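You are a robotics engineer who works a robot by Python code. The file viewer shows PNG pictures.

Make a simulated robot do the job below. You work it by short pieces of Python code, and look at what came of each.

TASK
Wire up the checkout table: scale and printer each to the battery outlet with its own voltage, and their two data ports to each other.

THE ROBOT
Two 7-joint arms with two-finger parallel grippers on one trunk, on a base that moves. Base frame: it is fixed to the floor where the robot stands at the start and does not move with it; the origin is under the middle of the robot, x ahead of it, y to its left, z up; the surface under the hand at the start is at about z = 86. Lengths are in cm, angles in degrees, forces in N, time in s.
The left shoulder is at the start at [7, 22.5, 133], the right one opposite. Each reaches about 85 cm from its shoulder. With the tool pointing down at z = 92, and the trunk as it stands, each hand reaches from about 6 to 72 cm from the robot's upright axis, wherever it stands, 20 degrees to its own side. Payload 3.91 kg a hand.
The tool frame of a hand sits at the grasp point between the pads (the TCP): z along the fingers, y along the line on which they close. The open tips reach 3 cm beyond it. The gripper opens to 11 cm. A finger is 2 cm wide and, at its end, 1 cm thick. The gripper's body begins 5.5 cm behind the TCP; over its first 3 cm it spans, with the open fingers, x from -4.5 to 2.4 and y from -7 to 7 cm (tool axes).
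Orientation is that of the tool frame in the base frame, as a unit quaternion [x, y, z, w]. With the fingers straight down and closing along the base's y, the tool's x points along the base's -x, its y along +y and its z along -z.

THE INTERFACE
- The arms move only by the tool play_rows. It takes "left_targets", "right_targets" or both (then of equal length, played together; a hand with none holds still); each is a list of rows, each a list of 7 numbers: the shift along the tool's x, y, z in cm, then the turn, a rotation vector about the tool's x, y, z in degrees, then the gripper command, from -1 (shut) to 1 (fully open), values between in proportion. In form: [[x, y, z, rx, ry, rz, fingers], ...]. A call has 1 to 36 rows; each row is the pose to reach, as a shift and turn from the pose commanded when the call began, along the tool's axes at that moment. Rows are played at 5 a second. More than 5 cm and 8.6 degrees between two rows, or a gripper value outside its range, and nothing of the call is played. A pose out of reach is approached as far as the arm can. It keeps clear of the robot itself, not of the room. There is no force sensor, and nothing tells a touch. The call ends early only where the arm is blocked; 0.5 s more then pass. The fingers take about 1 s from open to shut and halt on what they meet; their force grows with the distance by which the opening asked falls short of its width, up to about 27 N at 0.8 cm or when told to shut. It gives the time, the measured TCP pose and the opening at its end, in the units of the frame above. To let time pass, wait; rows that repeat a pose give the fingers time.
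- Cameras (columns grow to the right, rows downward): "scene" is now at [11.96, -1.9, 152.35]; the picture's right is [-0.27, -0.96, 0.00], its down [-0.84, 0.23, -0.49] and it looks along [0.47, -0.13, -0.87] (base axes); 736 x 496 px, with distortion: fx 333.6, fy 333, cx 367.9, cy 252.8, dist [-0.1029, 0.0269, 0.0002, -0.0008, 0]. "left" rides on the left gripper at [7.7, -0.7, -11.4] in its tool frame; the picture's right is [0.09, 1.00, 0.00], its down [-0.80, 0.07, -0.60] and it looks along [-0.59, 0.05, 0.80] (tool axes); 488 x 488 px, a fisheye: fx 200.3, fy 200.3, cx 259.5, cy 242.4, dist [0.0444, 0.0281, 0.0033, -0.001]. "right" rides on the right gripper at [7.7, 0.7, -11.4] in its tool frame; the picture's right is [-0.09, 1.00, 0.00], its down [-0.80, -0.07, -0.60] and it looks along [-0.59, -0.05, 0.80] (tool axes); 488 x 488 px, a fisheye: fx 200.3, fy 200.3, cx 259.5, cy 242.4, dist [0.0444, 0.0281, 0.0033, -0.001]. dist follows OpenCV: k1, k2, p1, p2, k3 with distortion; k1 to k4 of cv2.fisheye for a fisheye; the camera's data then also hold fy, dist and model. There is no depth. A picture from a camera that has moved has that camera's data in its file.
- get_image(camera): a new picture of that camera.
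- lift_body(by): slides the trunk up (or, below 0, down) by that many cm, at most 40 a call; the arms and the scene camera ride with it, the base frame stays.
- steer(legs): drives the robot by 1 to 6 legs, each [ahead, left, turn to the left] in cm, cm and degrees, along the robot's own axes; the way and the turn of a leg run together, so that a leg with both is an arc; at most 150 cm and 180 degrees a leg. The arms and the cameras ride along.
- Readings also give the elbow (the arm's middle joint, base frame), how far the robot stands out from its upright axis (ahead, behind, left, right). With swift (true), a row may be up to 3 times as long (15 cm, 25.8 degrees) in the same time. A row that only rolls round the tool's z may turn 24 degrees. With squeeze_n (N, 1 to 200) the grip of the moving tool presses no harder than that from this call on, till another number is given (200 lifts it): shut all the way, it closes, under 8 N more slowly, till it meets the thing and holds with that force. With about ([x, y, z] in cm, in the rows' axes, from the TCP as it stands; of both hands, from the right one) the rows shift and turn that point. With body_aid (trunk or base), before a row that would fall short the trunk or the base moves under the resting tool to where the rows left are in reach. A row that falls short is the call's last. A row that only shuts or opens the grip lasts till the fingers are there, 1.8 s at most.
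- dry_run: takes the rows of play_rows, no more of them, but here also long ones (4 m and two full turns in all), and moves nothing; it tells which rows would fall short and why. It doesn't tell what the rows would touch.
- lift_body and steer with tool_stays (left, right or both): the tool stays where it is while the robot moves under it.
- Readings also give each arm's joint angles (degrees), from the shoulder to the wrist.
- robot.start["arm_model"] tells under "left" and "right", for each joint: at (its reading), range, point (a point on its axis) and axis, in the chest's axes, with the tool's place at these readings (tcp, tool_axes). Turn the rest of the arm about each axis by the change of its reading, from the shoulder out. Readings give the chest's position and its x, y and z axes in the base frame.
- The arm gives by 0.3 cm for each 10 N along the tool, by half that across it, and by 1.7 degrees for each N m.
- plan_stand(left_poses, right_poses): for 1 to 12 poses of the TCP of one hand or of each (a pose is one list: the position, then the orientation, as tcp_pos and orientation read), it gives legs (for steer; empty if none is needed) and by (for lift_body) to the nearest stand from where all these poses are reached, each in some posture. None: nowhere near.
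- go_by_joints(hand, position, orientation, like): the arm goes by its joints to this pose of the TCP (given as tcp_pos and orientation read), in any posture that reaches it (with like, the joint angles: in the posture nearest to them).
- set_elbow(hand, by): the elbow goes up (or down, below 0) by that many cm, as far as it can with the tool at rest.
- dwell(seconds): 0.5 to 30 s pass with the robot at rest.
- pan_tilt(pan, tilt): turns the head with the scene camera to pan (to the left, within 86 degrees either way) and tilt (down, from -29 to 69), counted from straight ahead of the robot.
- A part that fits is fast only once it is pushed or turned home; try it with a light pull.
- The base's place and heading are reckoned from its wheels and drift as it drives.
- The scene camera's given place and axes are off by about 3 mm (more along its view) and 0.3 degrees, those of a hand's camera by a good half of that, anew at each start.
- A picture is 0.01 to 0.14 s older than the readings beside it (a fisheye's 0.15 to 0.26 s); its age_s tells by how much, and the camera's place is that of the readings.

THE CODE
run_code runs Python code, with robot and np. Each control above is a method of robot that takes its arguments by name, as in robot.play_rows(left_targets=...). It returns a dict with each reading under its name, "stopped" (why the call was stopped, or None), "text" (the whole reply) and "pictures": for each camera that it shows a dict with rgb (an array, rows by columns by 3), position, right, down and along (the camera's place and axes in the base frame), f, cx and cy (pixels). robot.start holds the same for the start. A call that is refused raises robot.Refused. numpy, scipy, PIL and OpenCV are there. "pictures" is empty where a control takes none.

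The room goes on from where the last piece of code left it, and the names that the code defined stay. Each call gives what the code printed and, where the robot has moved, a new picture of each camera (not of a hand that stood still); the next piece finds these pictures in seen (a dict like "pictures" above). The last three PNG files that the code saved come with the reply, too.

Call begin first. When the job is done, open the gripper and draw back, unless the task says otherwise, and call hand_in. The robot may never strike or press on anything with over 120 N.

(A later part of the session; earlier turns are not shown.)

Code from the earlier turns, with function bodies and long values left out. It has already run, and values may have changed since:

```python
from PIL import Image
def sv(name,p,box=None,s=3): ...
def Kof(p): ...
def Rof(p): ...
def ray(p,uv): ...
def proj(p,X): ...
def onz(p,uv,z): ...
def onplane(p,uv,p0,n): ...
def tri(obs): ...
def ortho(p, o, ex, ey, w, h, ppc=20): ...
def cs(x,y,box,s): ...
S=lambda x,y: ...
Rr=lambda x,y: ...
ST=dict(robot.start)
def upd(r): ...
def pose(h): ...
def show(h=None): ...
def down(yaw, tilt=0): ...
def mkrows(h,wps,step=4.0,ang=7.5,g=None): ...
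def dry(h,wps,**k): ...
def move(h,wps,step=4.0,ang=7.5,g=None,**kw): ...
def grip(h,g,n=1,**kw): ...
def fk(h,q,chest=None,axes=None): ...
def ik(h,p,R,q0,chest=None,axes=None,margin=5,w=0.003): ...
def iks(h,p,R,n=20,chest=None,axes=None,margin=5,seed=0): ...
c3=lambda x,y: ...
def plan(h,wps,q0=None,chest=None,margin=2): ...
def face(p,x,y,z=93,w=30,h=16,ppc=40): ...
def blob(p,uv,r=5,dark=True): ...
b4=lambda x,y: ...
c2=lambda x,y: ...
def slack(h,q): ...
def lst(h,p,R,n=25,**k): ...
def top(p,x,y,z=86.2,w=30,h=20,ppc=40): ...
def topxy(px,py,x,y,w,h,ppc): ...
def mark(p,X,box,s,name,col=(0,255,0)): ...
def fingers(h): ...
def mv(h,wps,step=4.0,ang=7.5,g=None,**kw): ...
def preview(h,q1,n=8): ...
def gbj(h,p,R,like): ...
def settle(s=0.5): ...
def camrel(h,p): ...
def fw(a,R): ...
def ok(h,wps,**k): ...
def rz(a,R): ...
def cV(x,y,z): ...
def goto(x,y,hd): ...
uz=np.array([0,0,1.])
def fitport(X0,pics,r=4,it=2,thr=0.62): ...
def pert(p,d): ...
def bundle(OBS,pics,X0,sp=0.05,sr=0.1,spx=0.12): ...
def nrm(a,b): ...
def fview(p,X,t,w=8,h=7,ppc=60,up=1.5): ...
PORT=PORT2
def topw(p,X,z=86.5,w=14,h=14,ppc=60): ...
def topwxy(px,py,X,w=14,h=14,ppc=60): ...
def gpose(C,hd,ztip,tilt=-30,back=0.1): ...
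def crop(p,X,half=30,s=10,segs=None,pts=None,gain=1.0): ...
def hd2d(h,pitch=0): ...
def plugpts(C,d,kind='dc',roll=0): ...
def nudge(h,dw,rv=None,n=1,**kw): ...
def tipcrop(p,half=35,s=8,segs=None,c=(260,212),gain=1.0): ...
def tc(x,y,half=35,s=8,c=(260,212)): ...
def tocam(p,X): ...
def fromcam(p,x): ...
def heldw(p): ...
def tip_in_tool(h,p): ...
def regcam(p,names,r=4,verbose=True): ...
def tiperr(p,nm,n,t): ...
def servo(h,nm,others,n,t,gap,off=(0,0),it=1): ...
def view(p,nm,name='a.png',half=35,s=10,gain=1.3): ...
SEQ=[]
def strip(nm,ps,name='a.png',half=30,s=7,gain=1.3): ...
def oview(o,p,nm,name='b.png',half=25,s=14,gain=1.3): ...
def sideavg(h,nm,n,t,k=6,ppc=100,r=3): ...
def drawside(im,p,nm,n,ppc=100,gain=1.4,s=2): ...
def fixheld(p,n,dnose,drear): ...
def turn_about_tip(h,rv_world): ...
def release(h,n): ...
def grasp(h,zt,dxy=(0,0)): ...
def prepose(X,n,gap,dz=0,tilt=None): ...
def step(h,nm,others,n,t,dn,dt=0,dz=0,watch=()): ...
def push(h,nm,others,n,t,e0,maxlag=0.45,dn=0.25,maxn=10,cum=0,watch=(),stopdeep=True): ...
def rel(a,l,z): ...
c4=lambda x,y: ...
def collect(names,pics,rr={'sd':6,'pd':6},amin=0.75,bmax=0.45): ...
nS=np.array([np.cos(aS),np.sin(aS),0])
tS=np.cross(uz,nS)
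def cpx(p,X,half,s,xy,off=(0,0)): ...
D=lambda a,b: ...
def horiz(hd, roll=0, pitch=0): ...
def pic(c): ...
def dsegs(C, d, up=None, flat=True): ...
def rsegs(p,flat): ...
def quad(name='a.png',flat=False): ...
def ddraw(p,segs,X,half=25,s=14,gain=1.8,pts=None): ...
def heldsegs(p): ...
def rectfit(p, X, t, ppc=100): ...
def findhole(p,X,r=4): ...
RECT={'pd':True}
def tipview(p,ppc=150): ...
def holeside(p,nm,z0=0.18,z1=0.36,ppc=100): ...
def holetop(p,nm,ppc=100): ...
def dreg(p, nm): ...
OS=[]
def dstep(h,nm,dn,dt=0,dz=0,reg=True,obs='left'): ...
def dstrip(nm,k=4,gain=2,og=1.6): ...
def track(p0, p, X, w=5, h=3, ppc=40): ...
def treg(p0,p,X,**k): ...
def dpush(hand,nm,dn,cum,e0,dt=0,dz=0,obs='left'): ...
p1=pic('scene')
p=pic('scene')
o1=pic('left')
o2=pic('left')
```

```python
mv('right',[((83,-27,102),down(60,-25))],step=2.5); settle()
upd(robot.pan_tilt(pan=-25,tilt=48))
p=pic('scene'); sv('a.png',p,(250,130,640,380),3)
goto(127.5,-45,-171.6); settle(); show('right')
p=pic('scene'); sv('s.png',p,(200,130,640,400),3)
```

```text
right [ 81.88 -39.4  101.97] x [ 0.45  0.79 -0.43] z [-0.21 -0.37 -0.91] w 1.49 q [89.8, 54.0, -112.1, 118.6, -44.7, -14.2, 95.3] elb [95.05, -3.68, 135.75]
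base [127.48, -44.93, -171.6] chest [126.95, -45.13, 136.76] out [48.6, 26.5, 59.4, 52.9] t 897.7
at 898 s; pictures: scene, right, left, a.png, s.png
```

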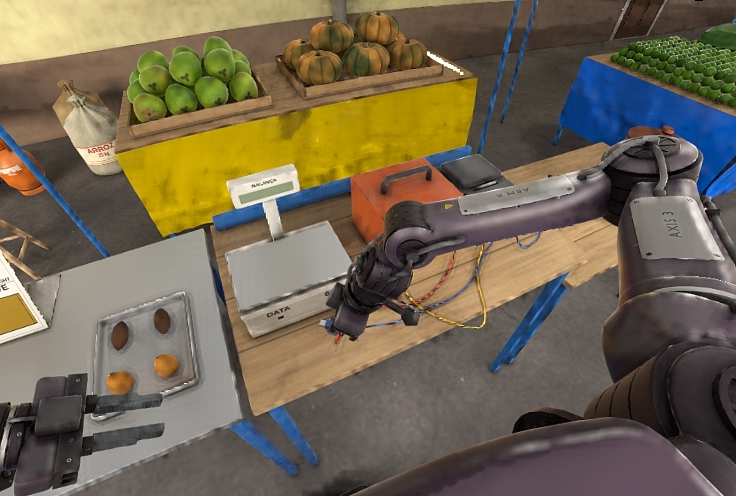

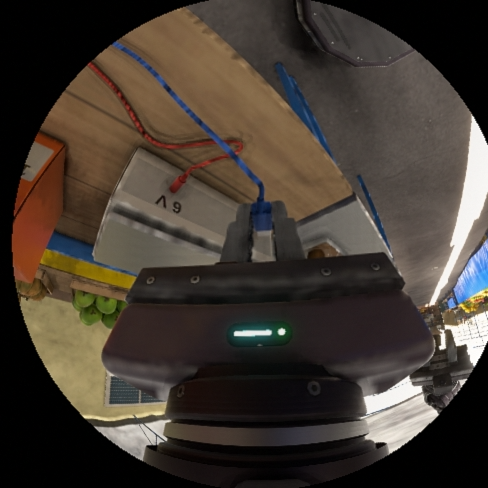

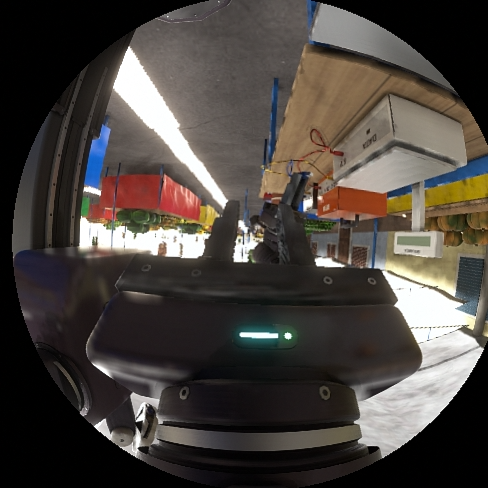

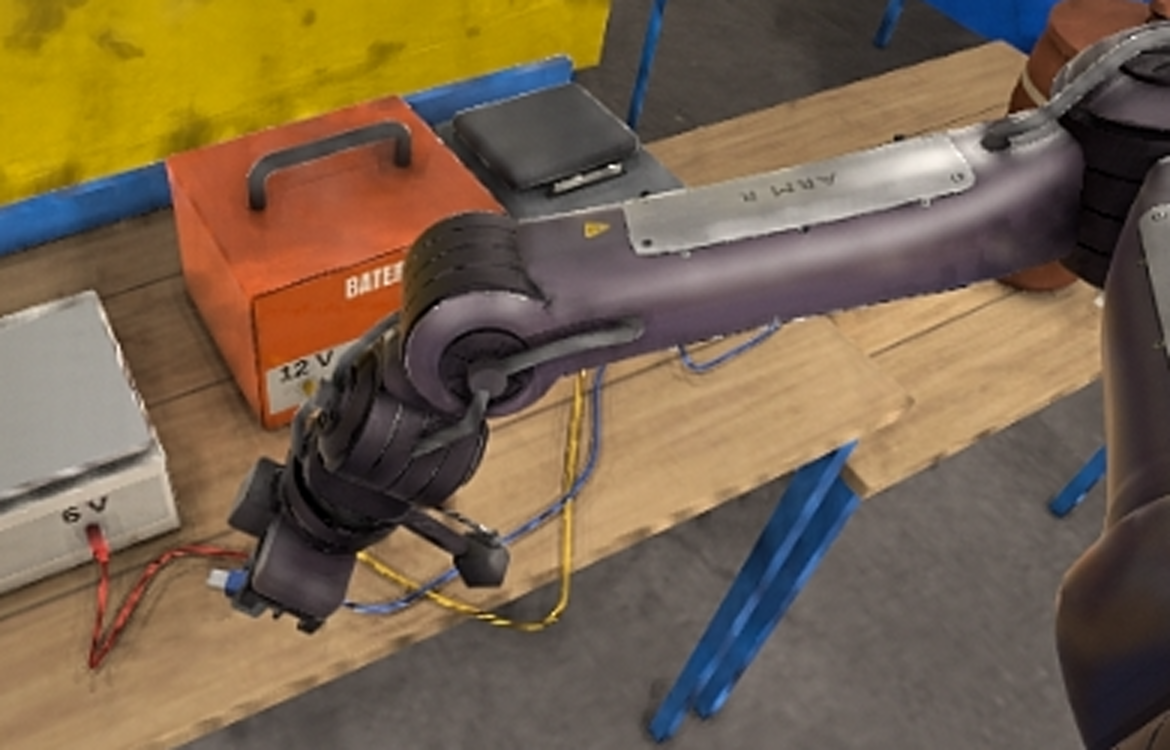

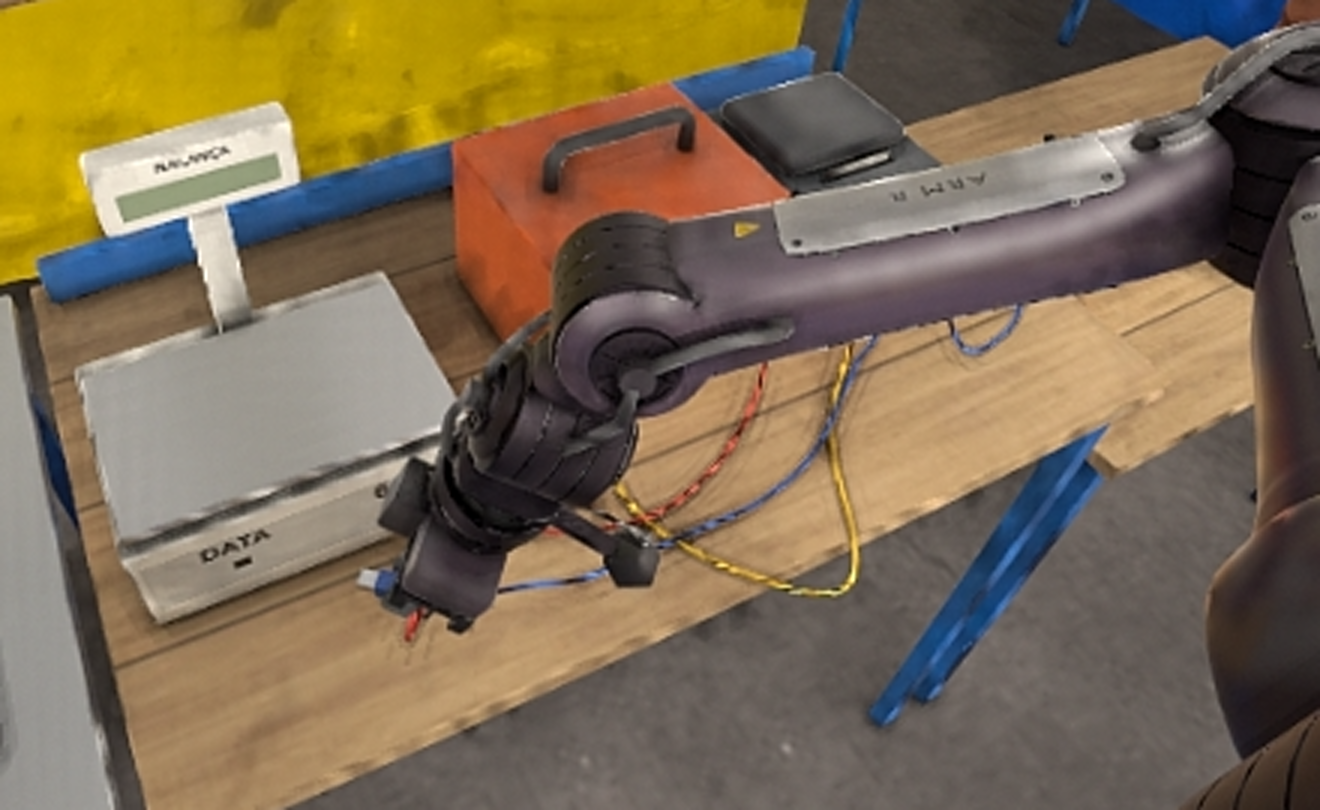

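```python
goto(127.2,-54.5,-171.7); settle()
mv('right',[((81,-49,99),down(8.6,-25))],step=2,ang=6); settle(); show('right')
PORT['sd']=np.array([70.42,-51.02,90.25])
q=pic('right'); sv('a.png',q,(110,100,410,300),4); print(proj(q,PORT['sd']),proj(q,PORT['s6']))
p=pic('scene'); sv('s.png',p,(200,130,640,400),3)
```

```text
right [ 80.98 -48.98  99.11] x [ 0.9   0.14 -0.42] z [-0.42 -0.06 -0.91] w 1.49 q [81.2, 39.6, -107.3, 114.9, -62.8, -39.4, 159.2] elb [90.74, -19.51, 132.56]
base [127.34, -54.58, -171.8] chest [126.83, -54.65, 136.97] out [47.1, 26.5, 59.4, 47.2] t 902.8
[268.24 220.48] [180.62 228.59]
at 903 s; pictures: scene, right, left, a.png, s.png
```

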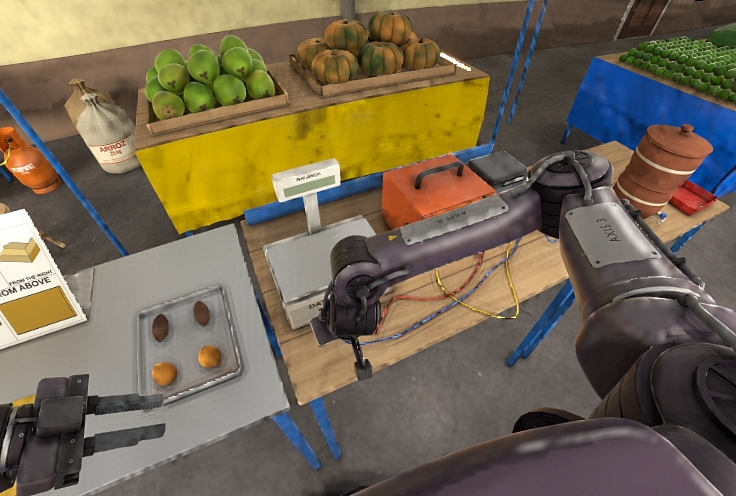

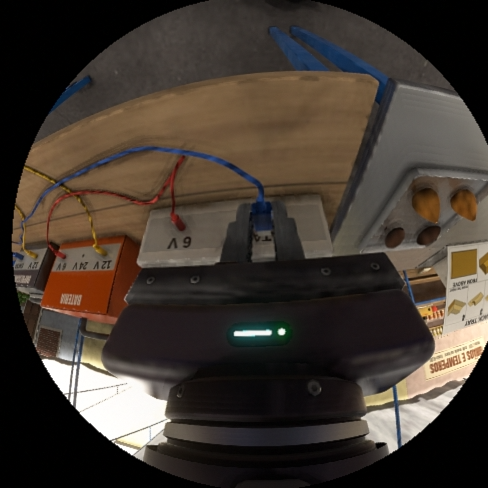

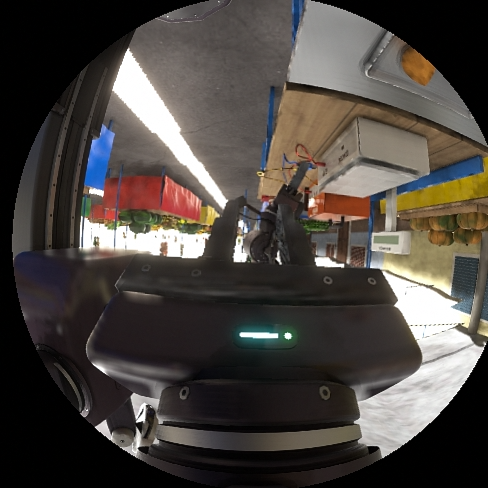

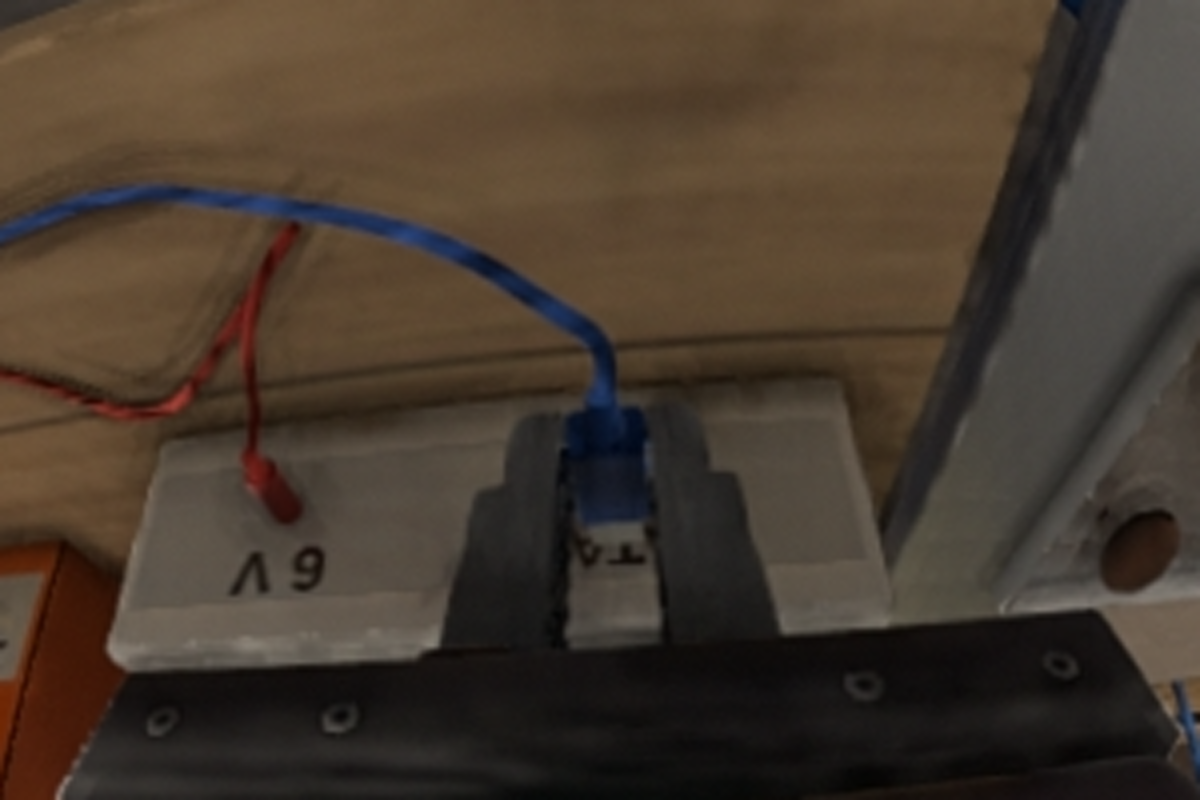

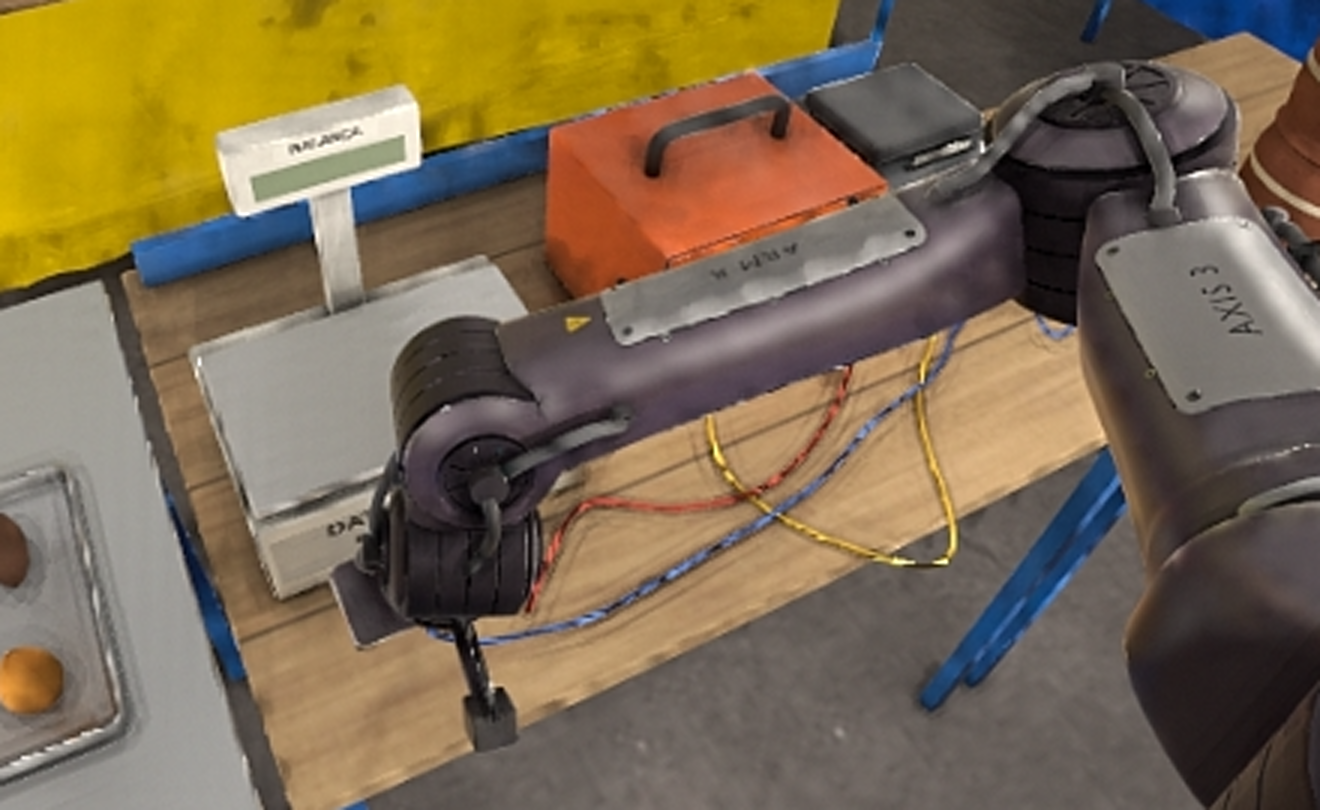

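```python
TT,TD=tip_in_tool('right',pic('right')); print(TT,TD)
RP3=[]
for gap,dz,dt in [(4.5,4,6.5),(4,1.5,6),(4.5,3,-5.5),(4,1,-5.5),(4,0,0),(2.8,0,0)]:
    P_,R_=prepose(PORT['sd']+tS*dt,nS,gap,dz,tilt=-24.5)
    mv('right',[(P_,R_)],step=2,ang=5); settle(); RP3.append(pic('right')); print(rectfit(RP3[-1],PORT['sd'],tS))
Image.fromarray(np.hstack([np.clip(fview(k,PORT['sd'],tS,3,3,80,0)*1.6,0,255).astype(np.uint8) for k in RP3])).save('b.png'); view(RP3[-1],'sd',gain=1.6); show('right')
```

```text
[-2.4  -0.06  4.17] [-0.91 -0.    0.42]
(array([-0.3 , -0.12]), array([1.29, 0.95]))
(array([-0.38, -0.01]), array([1.33, 0.93]))
(array([-0.25,  0.03]), array([1.02, 0.92]))
(array([ 0.02, -0.17]), array([0.92, 0.92]))
(array([-0.45, -0.04]), array([1.56, 0.9 ]))
(array([-0.26,  0.03]), array([1.28, 0.93]))
right [ 77.31 -49.96  93.09] x [ 0.9   0.13 -0.42] z [-0.41 -0.06 -0.91] w 1.49 q [77.1, 34.8, -110.8, 101.1, -50.9, -37.7, 148.9] elb [90.47, -21.72, 130.16]
base [127.34, -54.58, -171.8] chest [126.83, -54.76, 136.52] out [51.0, 26.5, 59.4, 45.4] t 912.1
at 912 s; pictures: scene, right, b.png, a.png
```

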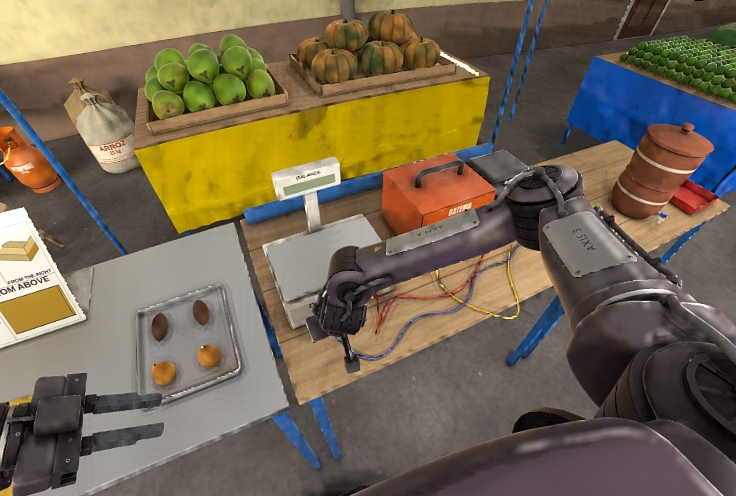

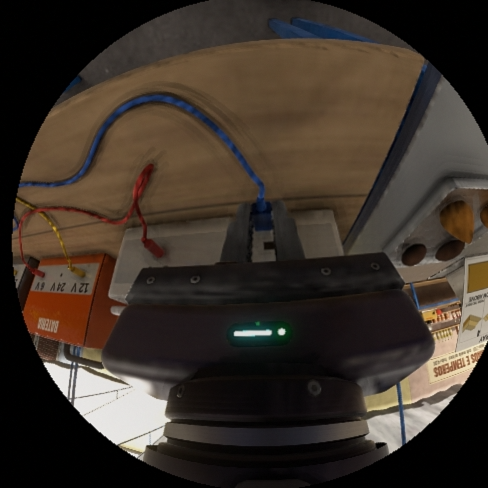

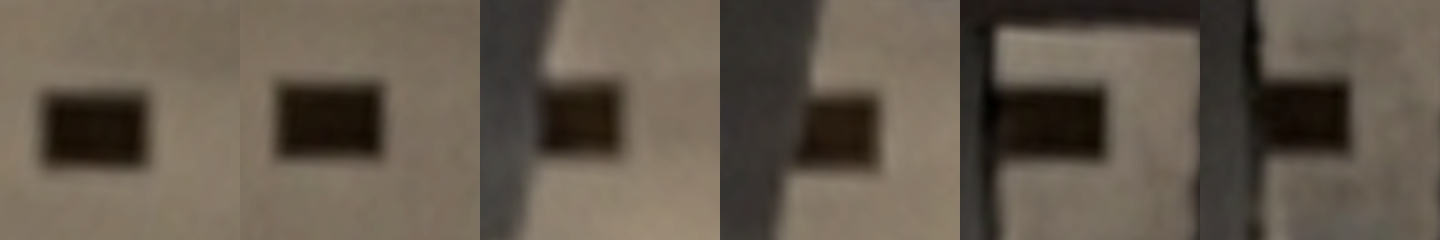

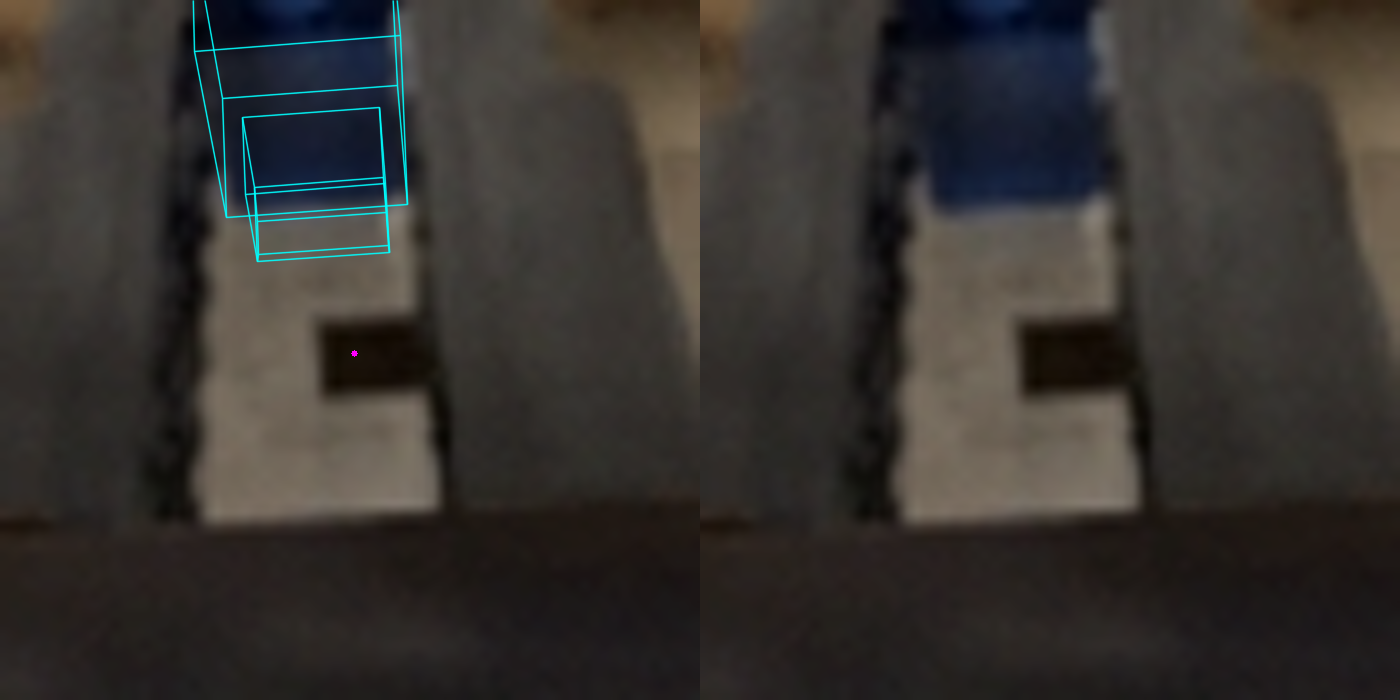

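```python
PORT['sd']=PORT['sd']-0.32*tS+0.05*nS-0.04*uz; RECT['sd']=True
q=pic('right'); e=tiperr(q,'sd',nS,tS)
nudge('right',nS*(2.2-e[0])-tS*(0.5)+uz*(-e[2]),n=2)
q=regcam(pic('right'),['sd']); e=tiperr(q,'sd',nS,tS)
nudge('right',nS*(1.3-e[0])-tS*e[1]+uz*(-e[2]),n=2)
grip('left',0.5,2)
PoL=PORT['sd']+9.5*nS-12*tS+5*uz; RoL=down(8.6-66,-52)
mv('left',[((88,-70,106),RoL),(PoL,RoL)],step=2.5); settle(); show('left')
q=dreg(pic('right'),'sd'); e=tiperr(q,'sd',nS,tS); view(q,'sd',half=25,s=14,gain=1.6)
o=pic('left'); oview(o,q,'sd',half=25,s=14,gain=1.3)
```

```text
gap 2.85  side 0.47  up 0.30 | yaw 0.4 pitch -0.3
   sd [0.4  0.67] 0.9 0.1 True
gap 2.25  side -0.04  up -0.15 | yaw 0.4 pitch -0.5
left [ 81.45 -61.81  95.09] x [ 0.33 -0.52 -0.79] z [-0.43  0.66 -0.62] w 8.22 q [66.5, 43.4, -111.2, 101.9, -4.8, -6.5, 64.1] elb [105.97, -99.84, 126.91]
base [127.34, -54.58, -171.8] chest [126.72, -54.58, 136.63] out [52.6, 26.5, 49.4, 44.7] t 920.4
   port off side 0.04 up 0.01 width 1.32
gap 1.27  side 0.04  up -0.00 | yaw 0.5 pitch -0.3
at 920 s; pictures: scene, right, left, a.png, b.png
```

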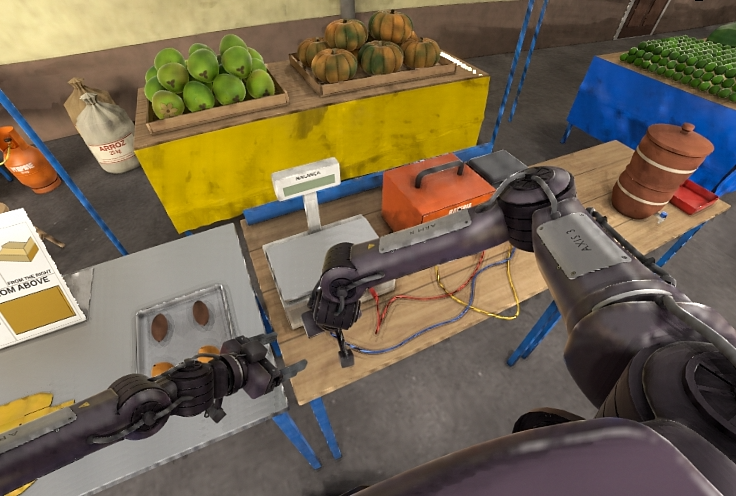

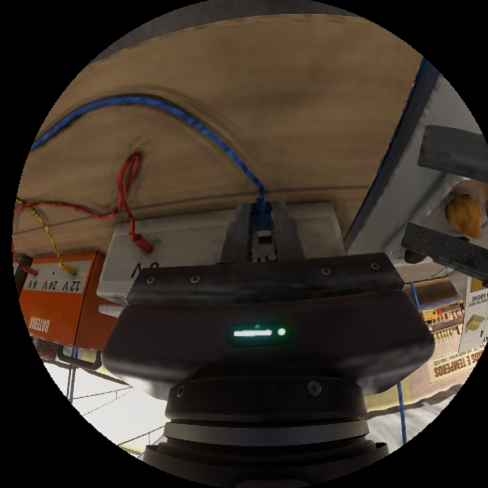

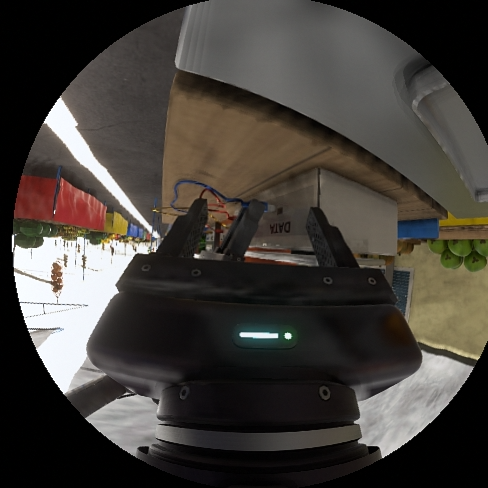

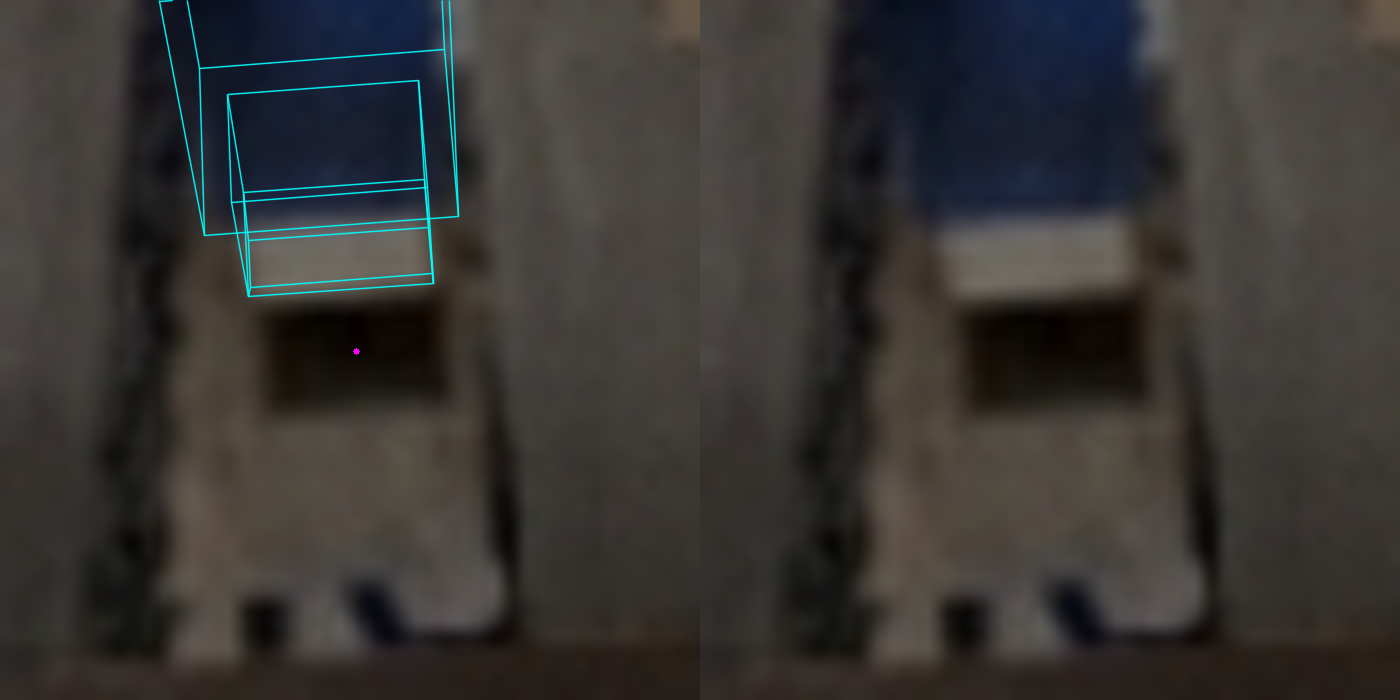

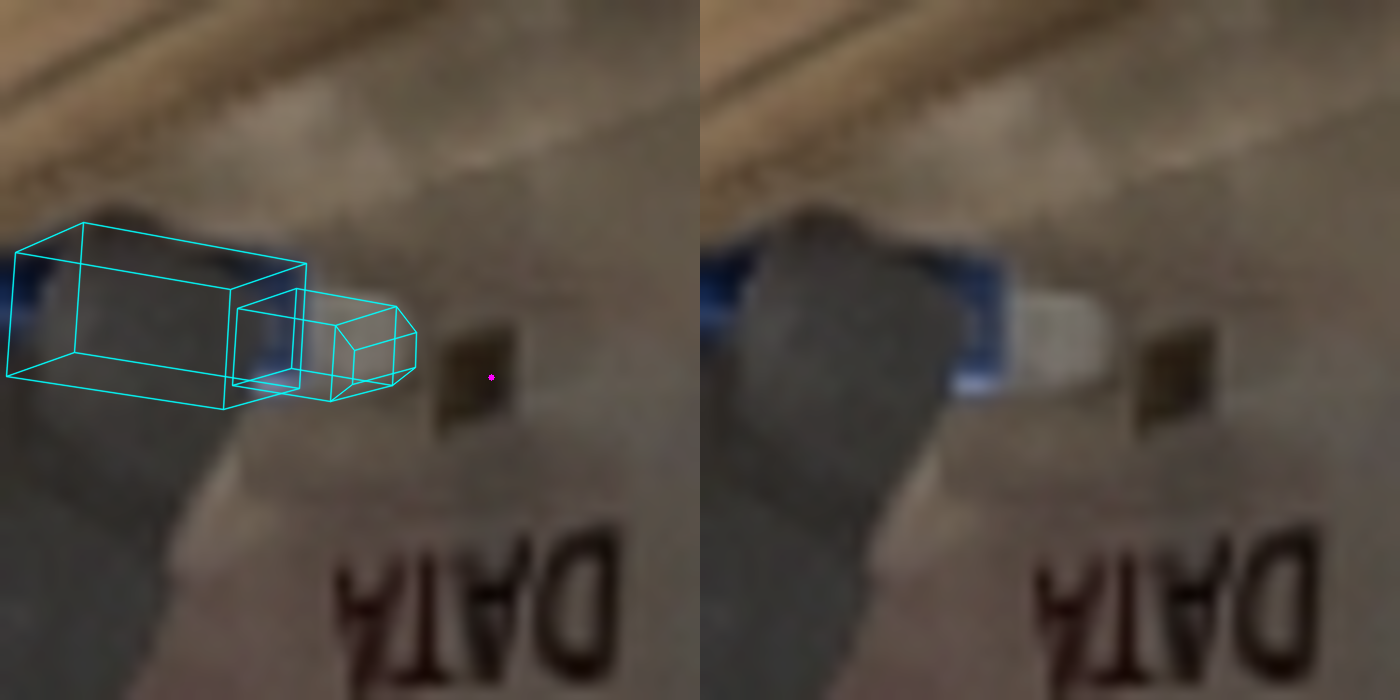

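```python
SEQ.clear(); OS.clear()
q,e=dstep('right','sd',0.45,-0.05,0.08)
Image.fromarray(np.hstack([crop(q,PORT['sd'],16,20,gain=2.2),crop(OS[-1],PORT['sd']+nS*0.5,16,20,gain=1.6)])).save('b.png')
XL=PORT['sd']+12.6*tS+2.3*uz; Image.fromarray(np.clip(ortho(q,XL,tS,-uz,6,4,100)*1.5,0,255).astype(np.uint8)).save('a.png')
```

```text
port off side -0.02 up 0.14 width 1.31
gap 0.81  side -0.06  up 0.11 | yaw 0.5 pitch -0.4
      tcp [ 75.24 -50.74  93.07] 1.49 [126.73, -54.58, 136.63]
at 921 s; pictures: scene, right, b.png, a.png
```

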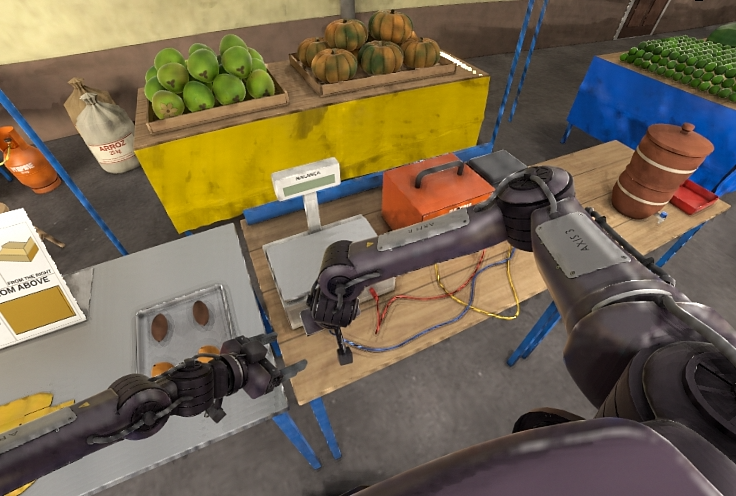

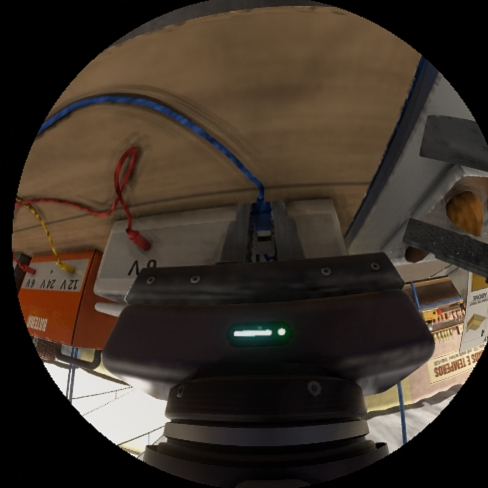

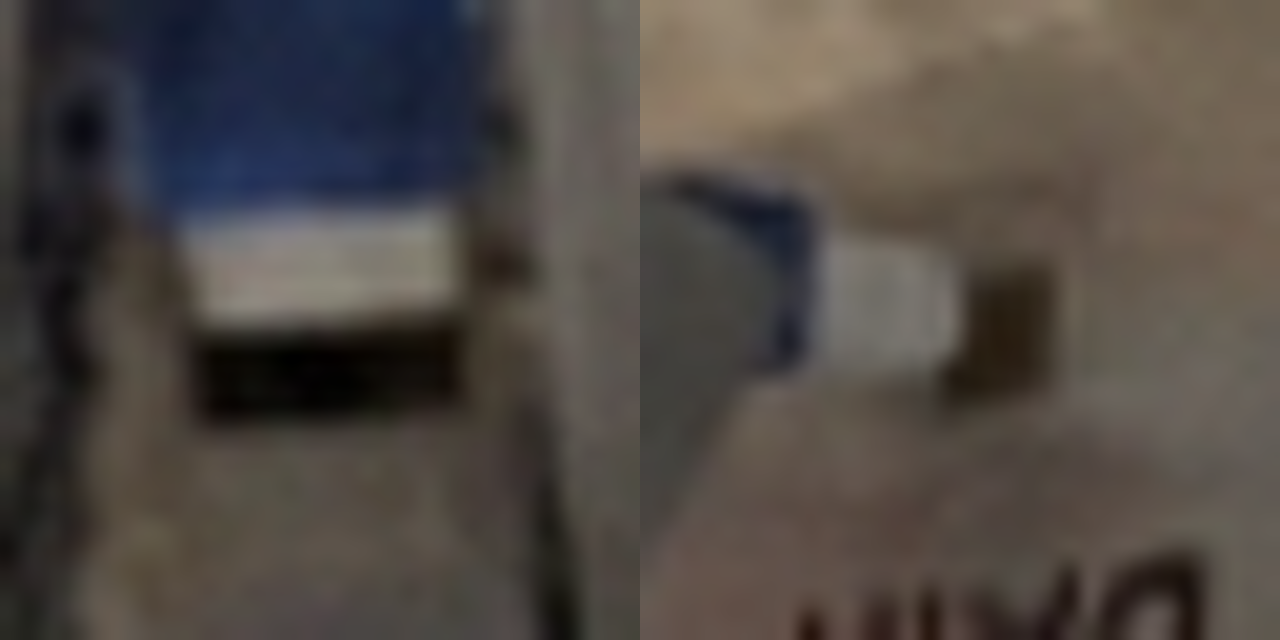

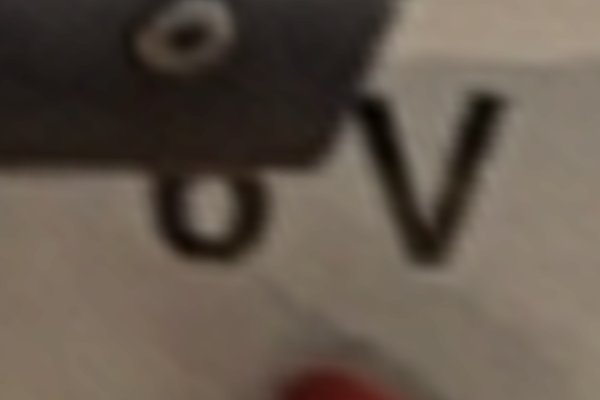

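```python
XL=PORT['sd']+12.7*tS+1.95*uz; REF=q
def dpush(hand,nm,dn,cum,e0,dt=0,dz=0,obs='left'):
    nudge(hand,-nS*dn+tS*dt+uz*dz); p=treg(REF,pic(hand),XL,w=4,h=1.2); e=tiperr(p,nm,nS,tS); SEQ.append(p); cum+=dn
    if obs: OS.append(pic(obs))
    lag=cum-(e0[0]-e[0]); print('      cum %.2f lag %.2f'%(cum,lag),pose(hand)[0],ST[hand+'_grip_width'],ST['chest position']); return cum,lag,e
e0=e; cum,lag,e=dpush('right','sd',0.35,0,e0,dt=0.04)
Image.fromarray(np.hstack([crop(SEQ[-1],PORT['sd'],16,20,gain=2.2),crop(OS[-1],PORT['sd']+nS*0.5,16,20,gain=1.6)])).save('b.png')
```

```text
gap 0.46  side 0.03  up 0.17 | yaw 0.5 pitch -0.4
      cum 0.35 lag 0.00 [ 74.79 -50.68  93.02] 1.49 [126.72, -54.59, 136.63]
at 922 s; pictures: scene, right, b.png
```

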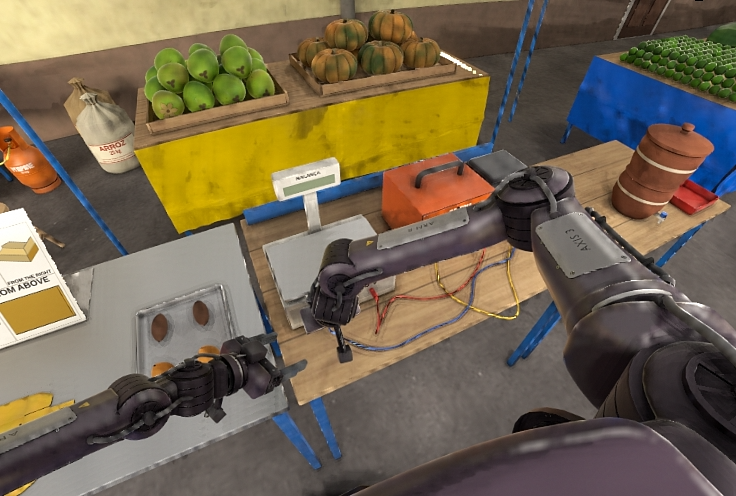

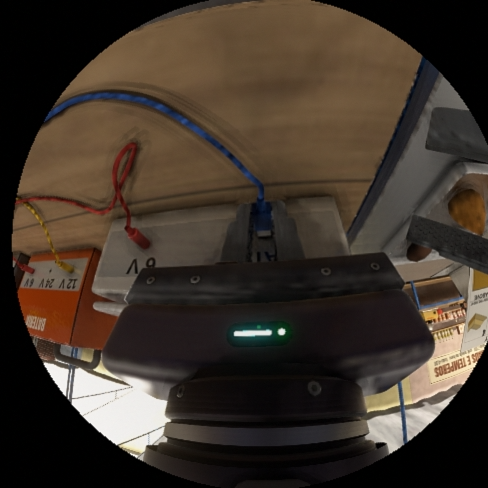

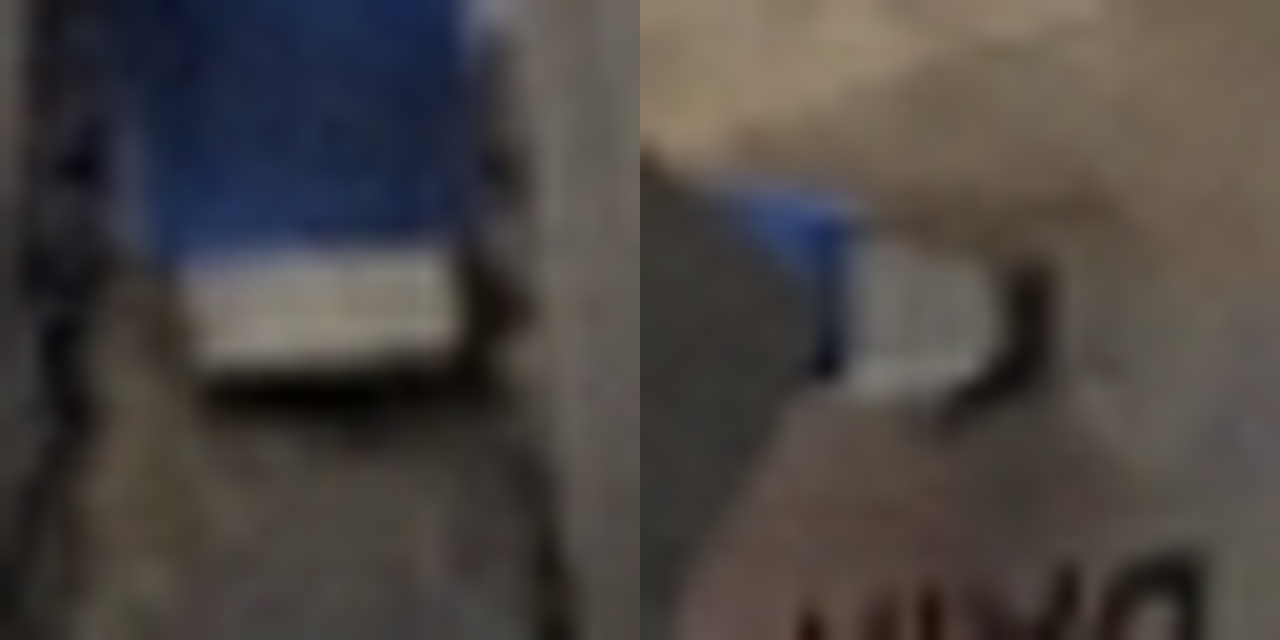

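```python
for i in range(8):
    cum,lag,e=dpush('right','sd',0.25,cum,e0,dt=-0.02 if i==0 else 0,dz=-0.03 if i==0 else 0)
    if lag>0.36: break
dstrip('sd',4,gain=1.8,og=1.4)
```

```text
gap 0.26  side 0.03  up 0.07 | yaw 0.4 pitch -0.3
      cum 0.60 lag 0.05 [ 74.62 -50.69  92.87] 1.49 [126.72, -54.59, 136.63]
gap -0.05  side 0.04  up 0.13 | yaw 0.5 pitch -0.4
      cum 0.85 lag -0.01 [ 74.46 -50.86  92.91] 1.49 [126.74, -54.59, 136.63]
gap -0.11  side 0.02  up 0.14 | yaw 0.4 pitch -0.7
      cum 1.10 lag 0.18 [ 74.24 -50.8   93.  ] 1.49 [126.87, -54.69, 136.69]
gap -0.36  side -0.03  up 0.13 | yaw 0.5 pitch -0.6
      cum 1.35 lag 0.18 [ 74.02 -50.85  93.04] 1.49 [126.8, -54.68, 136.7]
gap -0.53  side 0.02  up 0.11 | yaw 0.3 pitch -0.6
      cum 1.60 lag 0.26 [ 73.87 -50.9   93.04] 1.49 [126.72, -54.61, 136.65]
gap -0.72  side 0.06  up 0.07 | yaw 0.4 pitch -0.7
      cum 1.85 lag 0.32 [ 73.85 -50.94  92.93] 1.49 [126.88, -54.51, 136.63]
gap -0.70  side -0.02  up 0.14 | yaw 0.3 pitch -0.9
      cum 2.10 lag 0.59 [ 73.79 -50.9   92.99] 1.49 [126.96, -54.7, 136.65]
at 929 s; pictures: scene, right, a.png
```

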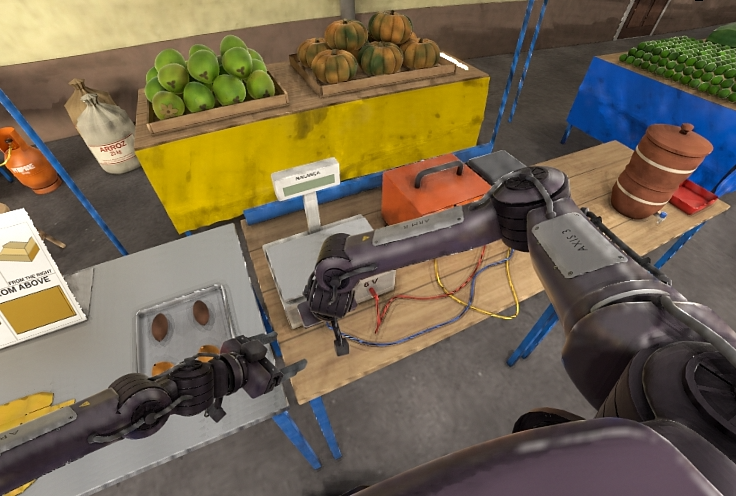

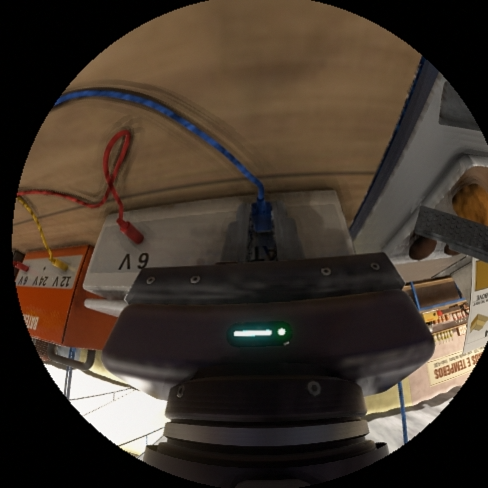

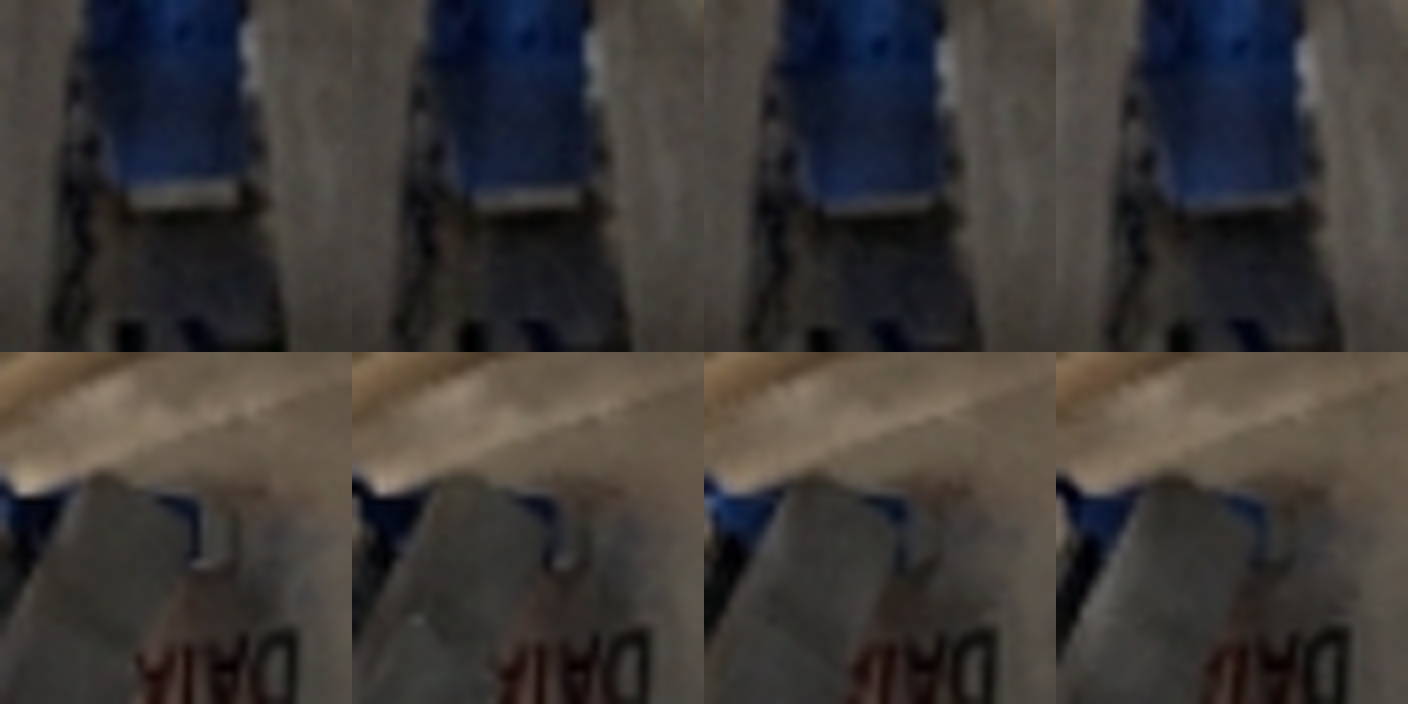

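```python
for i in range(4):
    cum,lag,e=dpush('right','sd',0.2,cum,e0)
    if lag>0.75: break
dstrip('sd',4,gain=1.8,og=1.4)
```

```text
gap -1.04  side -0.04  up 0.13 | yaw 0.4 pitch -0.7
      cum 2.30 lag 0.45 [ 73.37 -51.01  93.04] 1.49 [126.86, -54.52, 136.57]
gap -1.24  side 0.07  up 0.07 | yaw 0.4 pitch -0.8
      cum 2.50 lag 0.45 [ 73.29 -50.96  93.03] 1.49 [126.91, -54.51, 136.57]
gap -1.08  side -0.09  up 0.15 | yaw 0.2 pitch -1.0
      cum 2.70 lag 0.81 [ 73.27 -50.96  93.04] 1.49 [127.05, -54.58, 136.65]
at 932 s; pictures: scene, right, a.png
```

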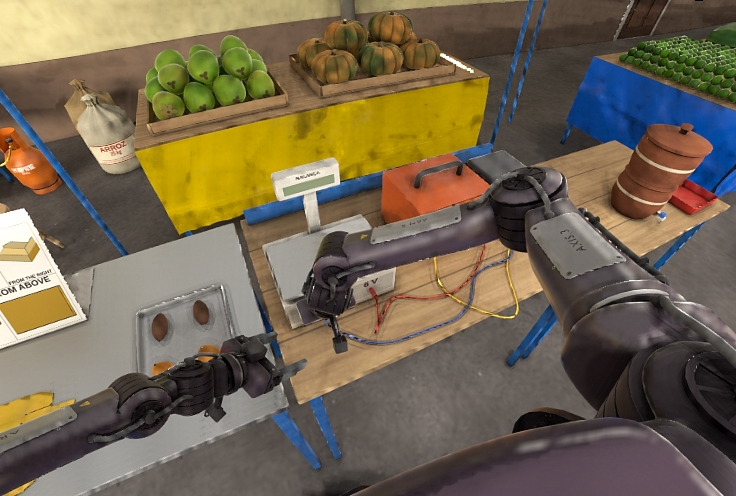

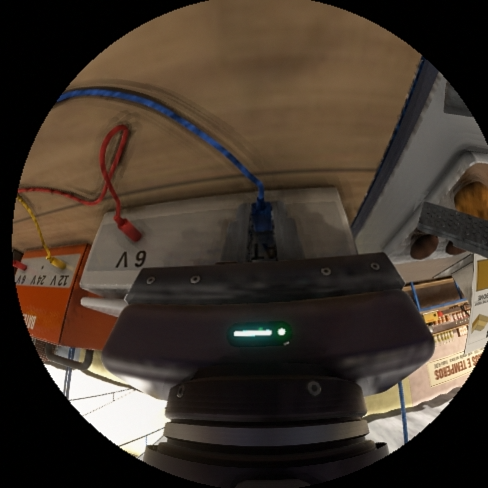

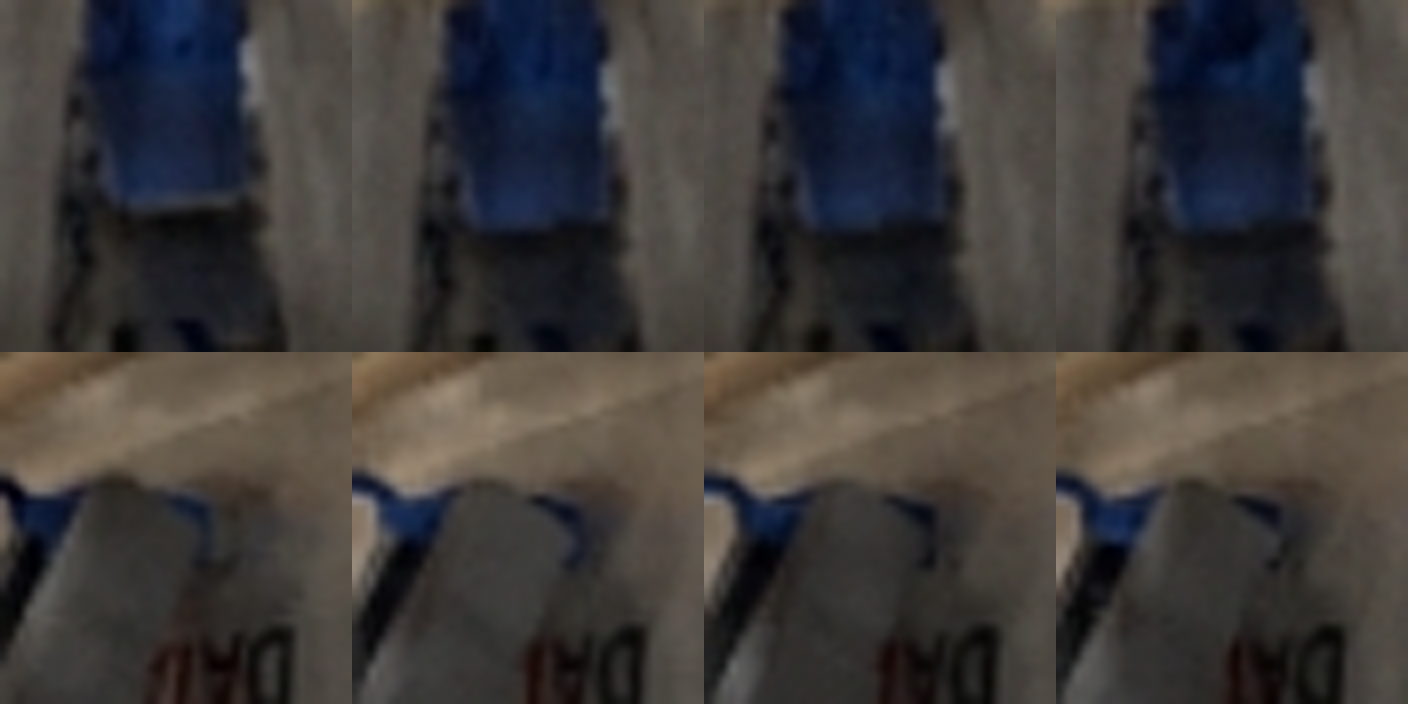

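```python
cum,lag,e=dpush('right','sd',-0.75,cum,e0)
cum,lag,e=dpush('right','sd',-0.25,cum,e0)
cum,lag,e=dpush('right','sd',0.3,cum,e0)
grip('right',-0.4,3); settle(); nudge('right',nS*1.0+uz*4,n=3)
q=pic('right'); o=pic('left')
Image.fromarray(np.hstack([crop(q,PORT['sd'],40,8,gain=1.6),crop(o,PORT['sd']+nS*1.5,24,40/3,gain=1.5)])).save('a.png')
```

```text
gap -1.07  side -0.11  up 0.20 | yaw 0.4 pitch -0.3
      cum 1.95 lag 0.08 [ 73.3  -50.96  93.  ] 1.49 [126.73, -54.58, 136.51]
gap -1.10  side -0.06  up 0.16 | yaw 0.4 pitch -0.2
      cum 1.70 lag -0.21 [ 73.31 -50.95  92.99] 1.49 [126.55, -54.68, 136.81]
gap -1.17  side 0.02  up 0.11 | yaw 0.4 pitch -0.4
      cum 2.00 lag 0.02 [ 73.31 -50.96  93.  ] 1.49 [126.56, -54.69, 136.63]
at 939 s; pictures: scene, right, a.png
```

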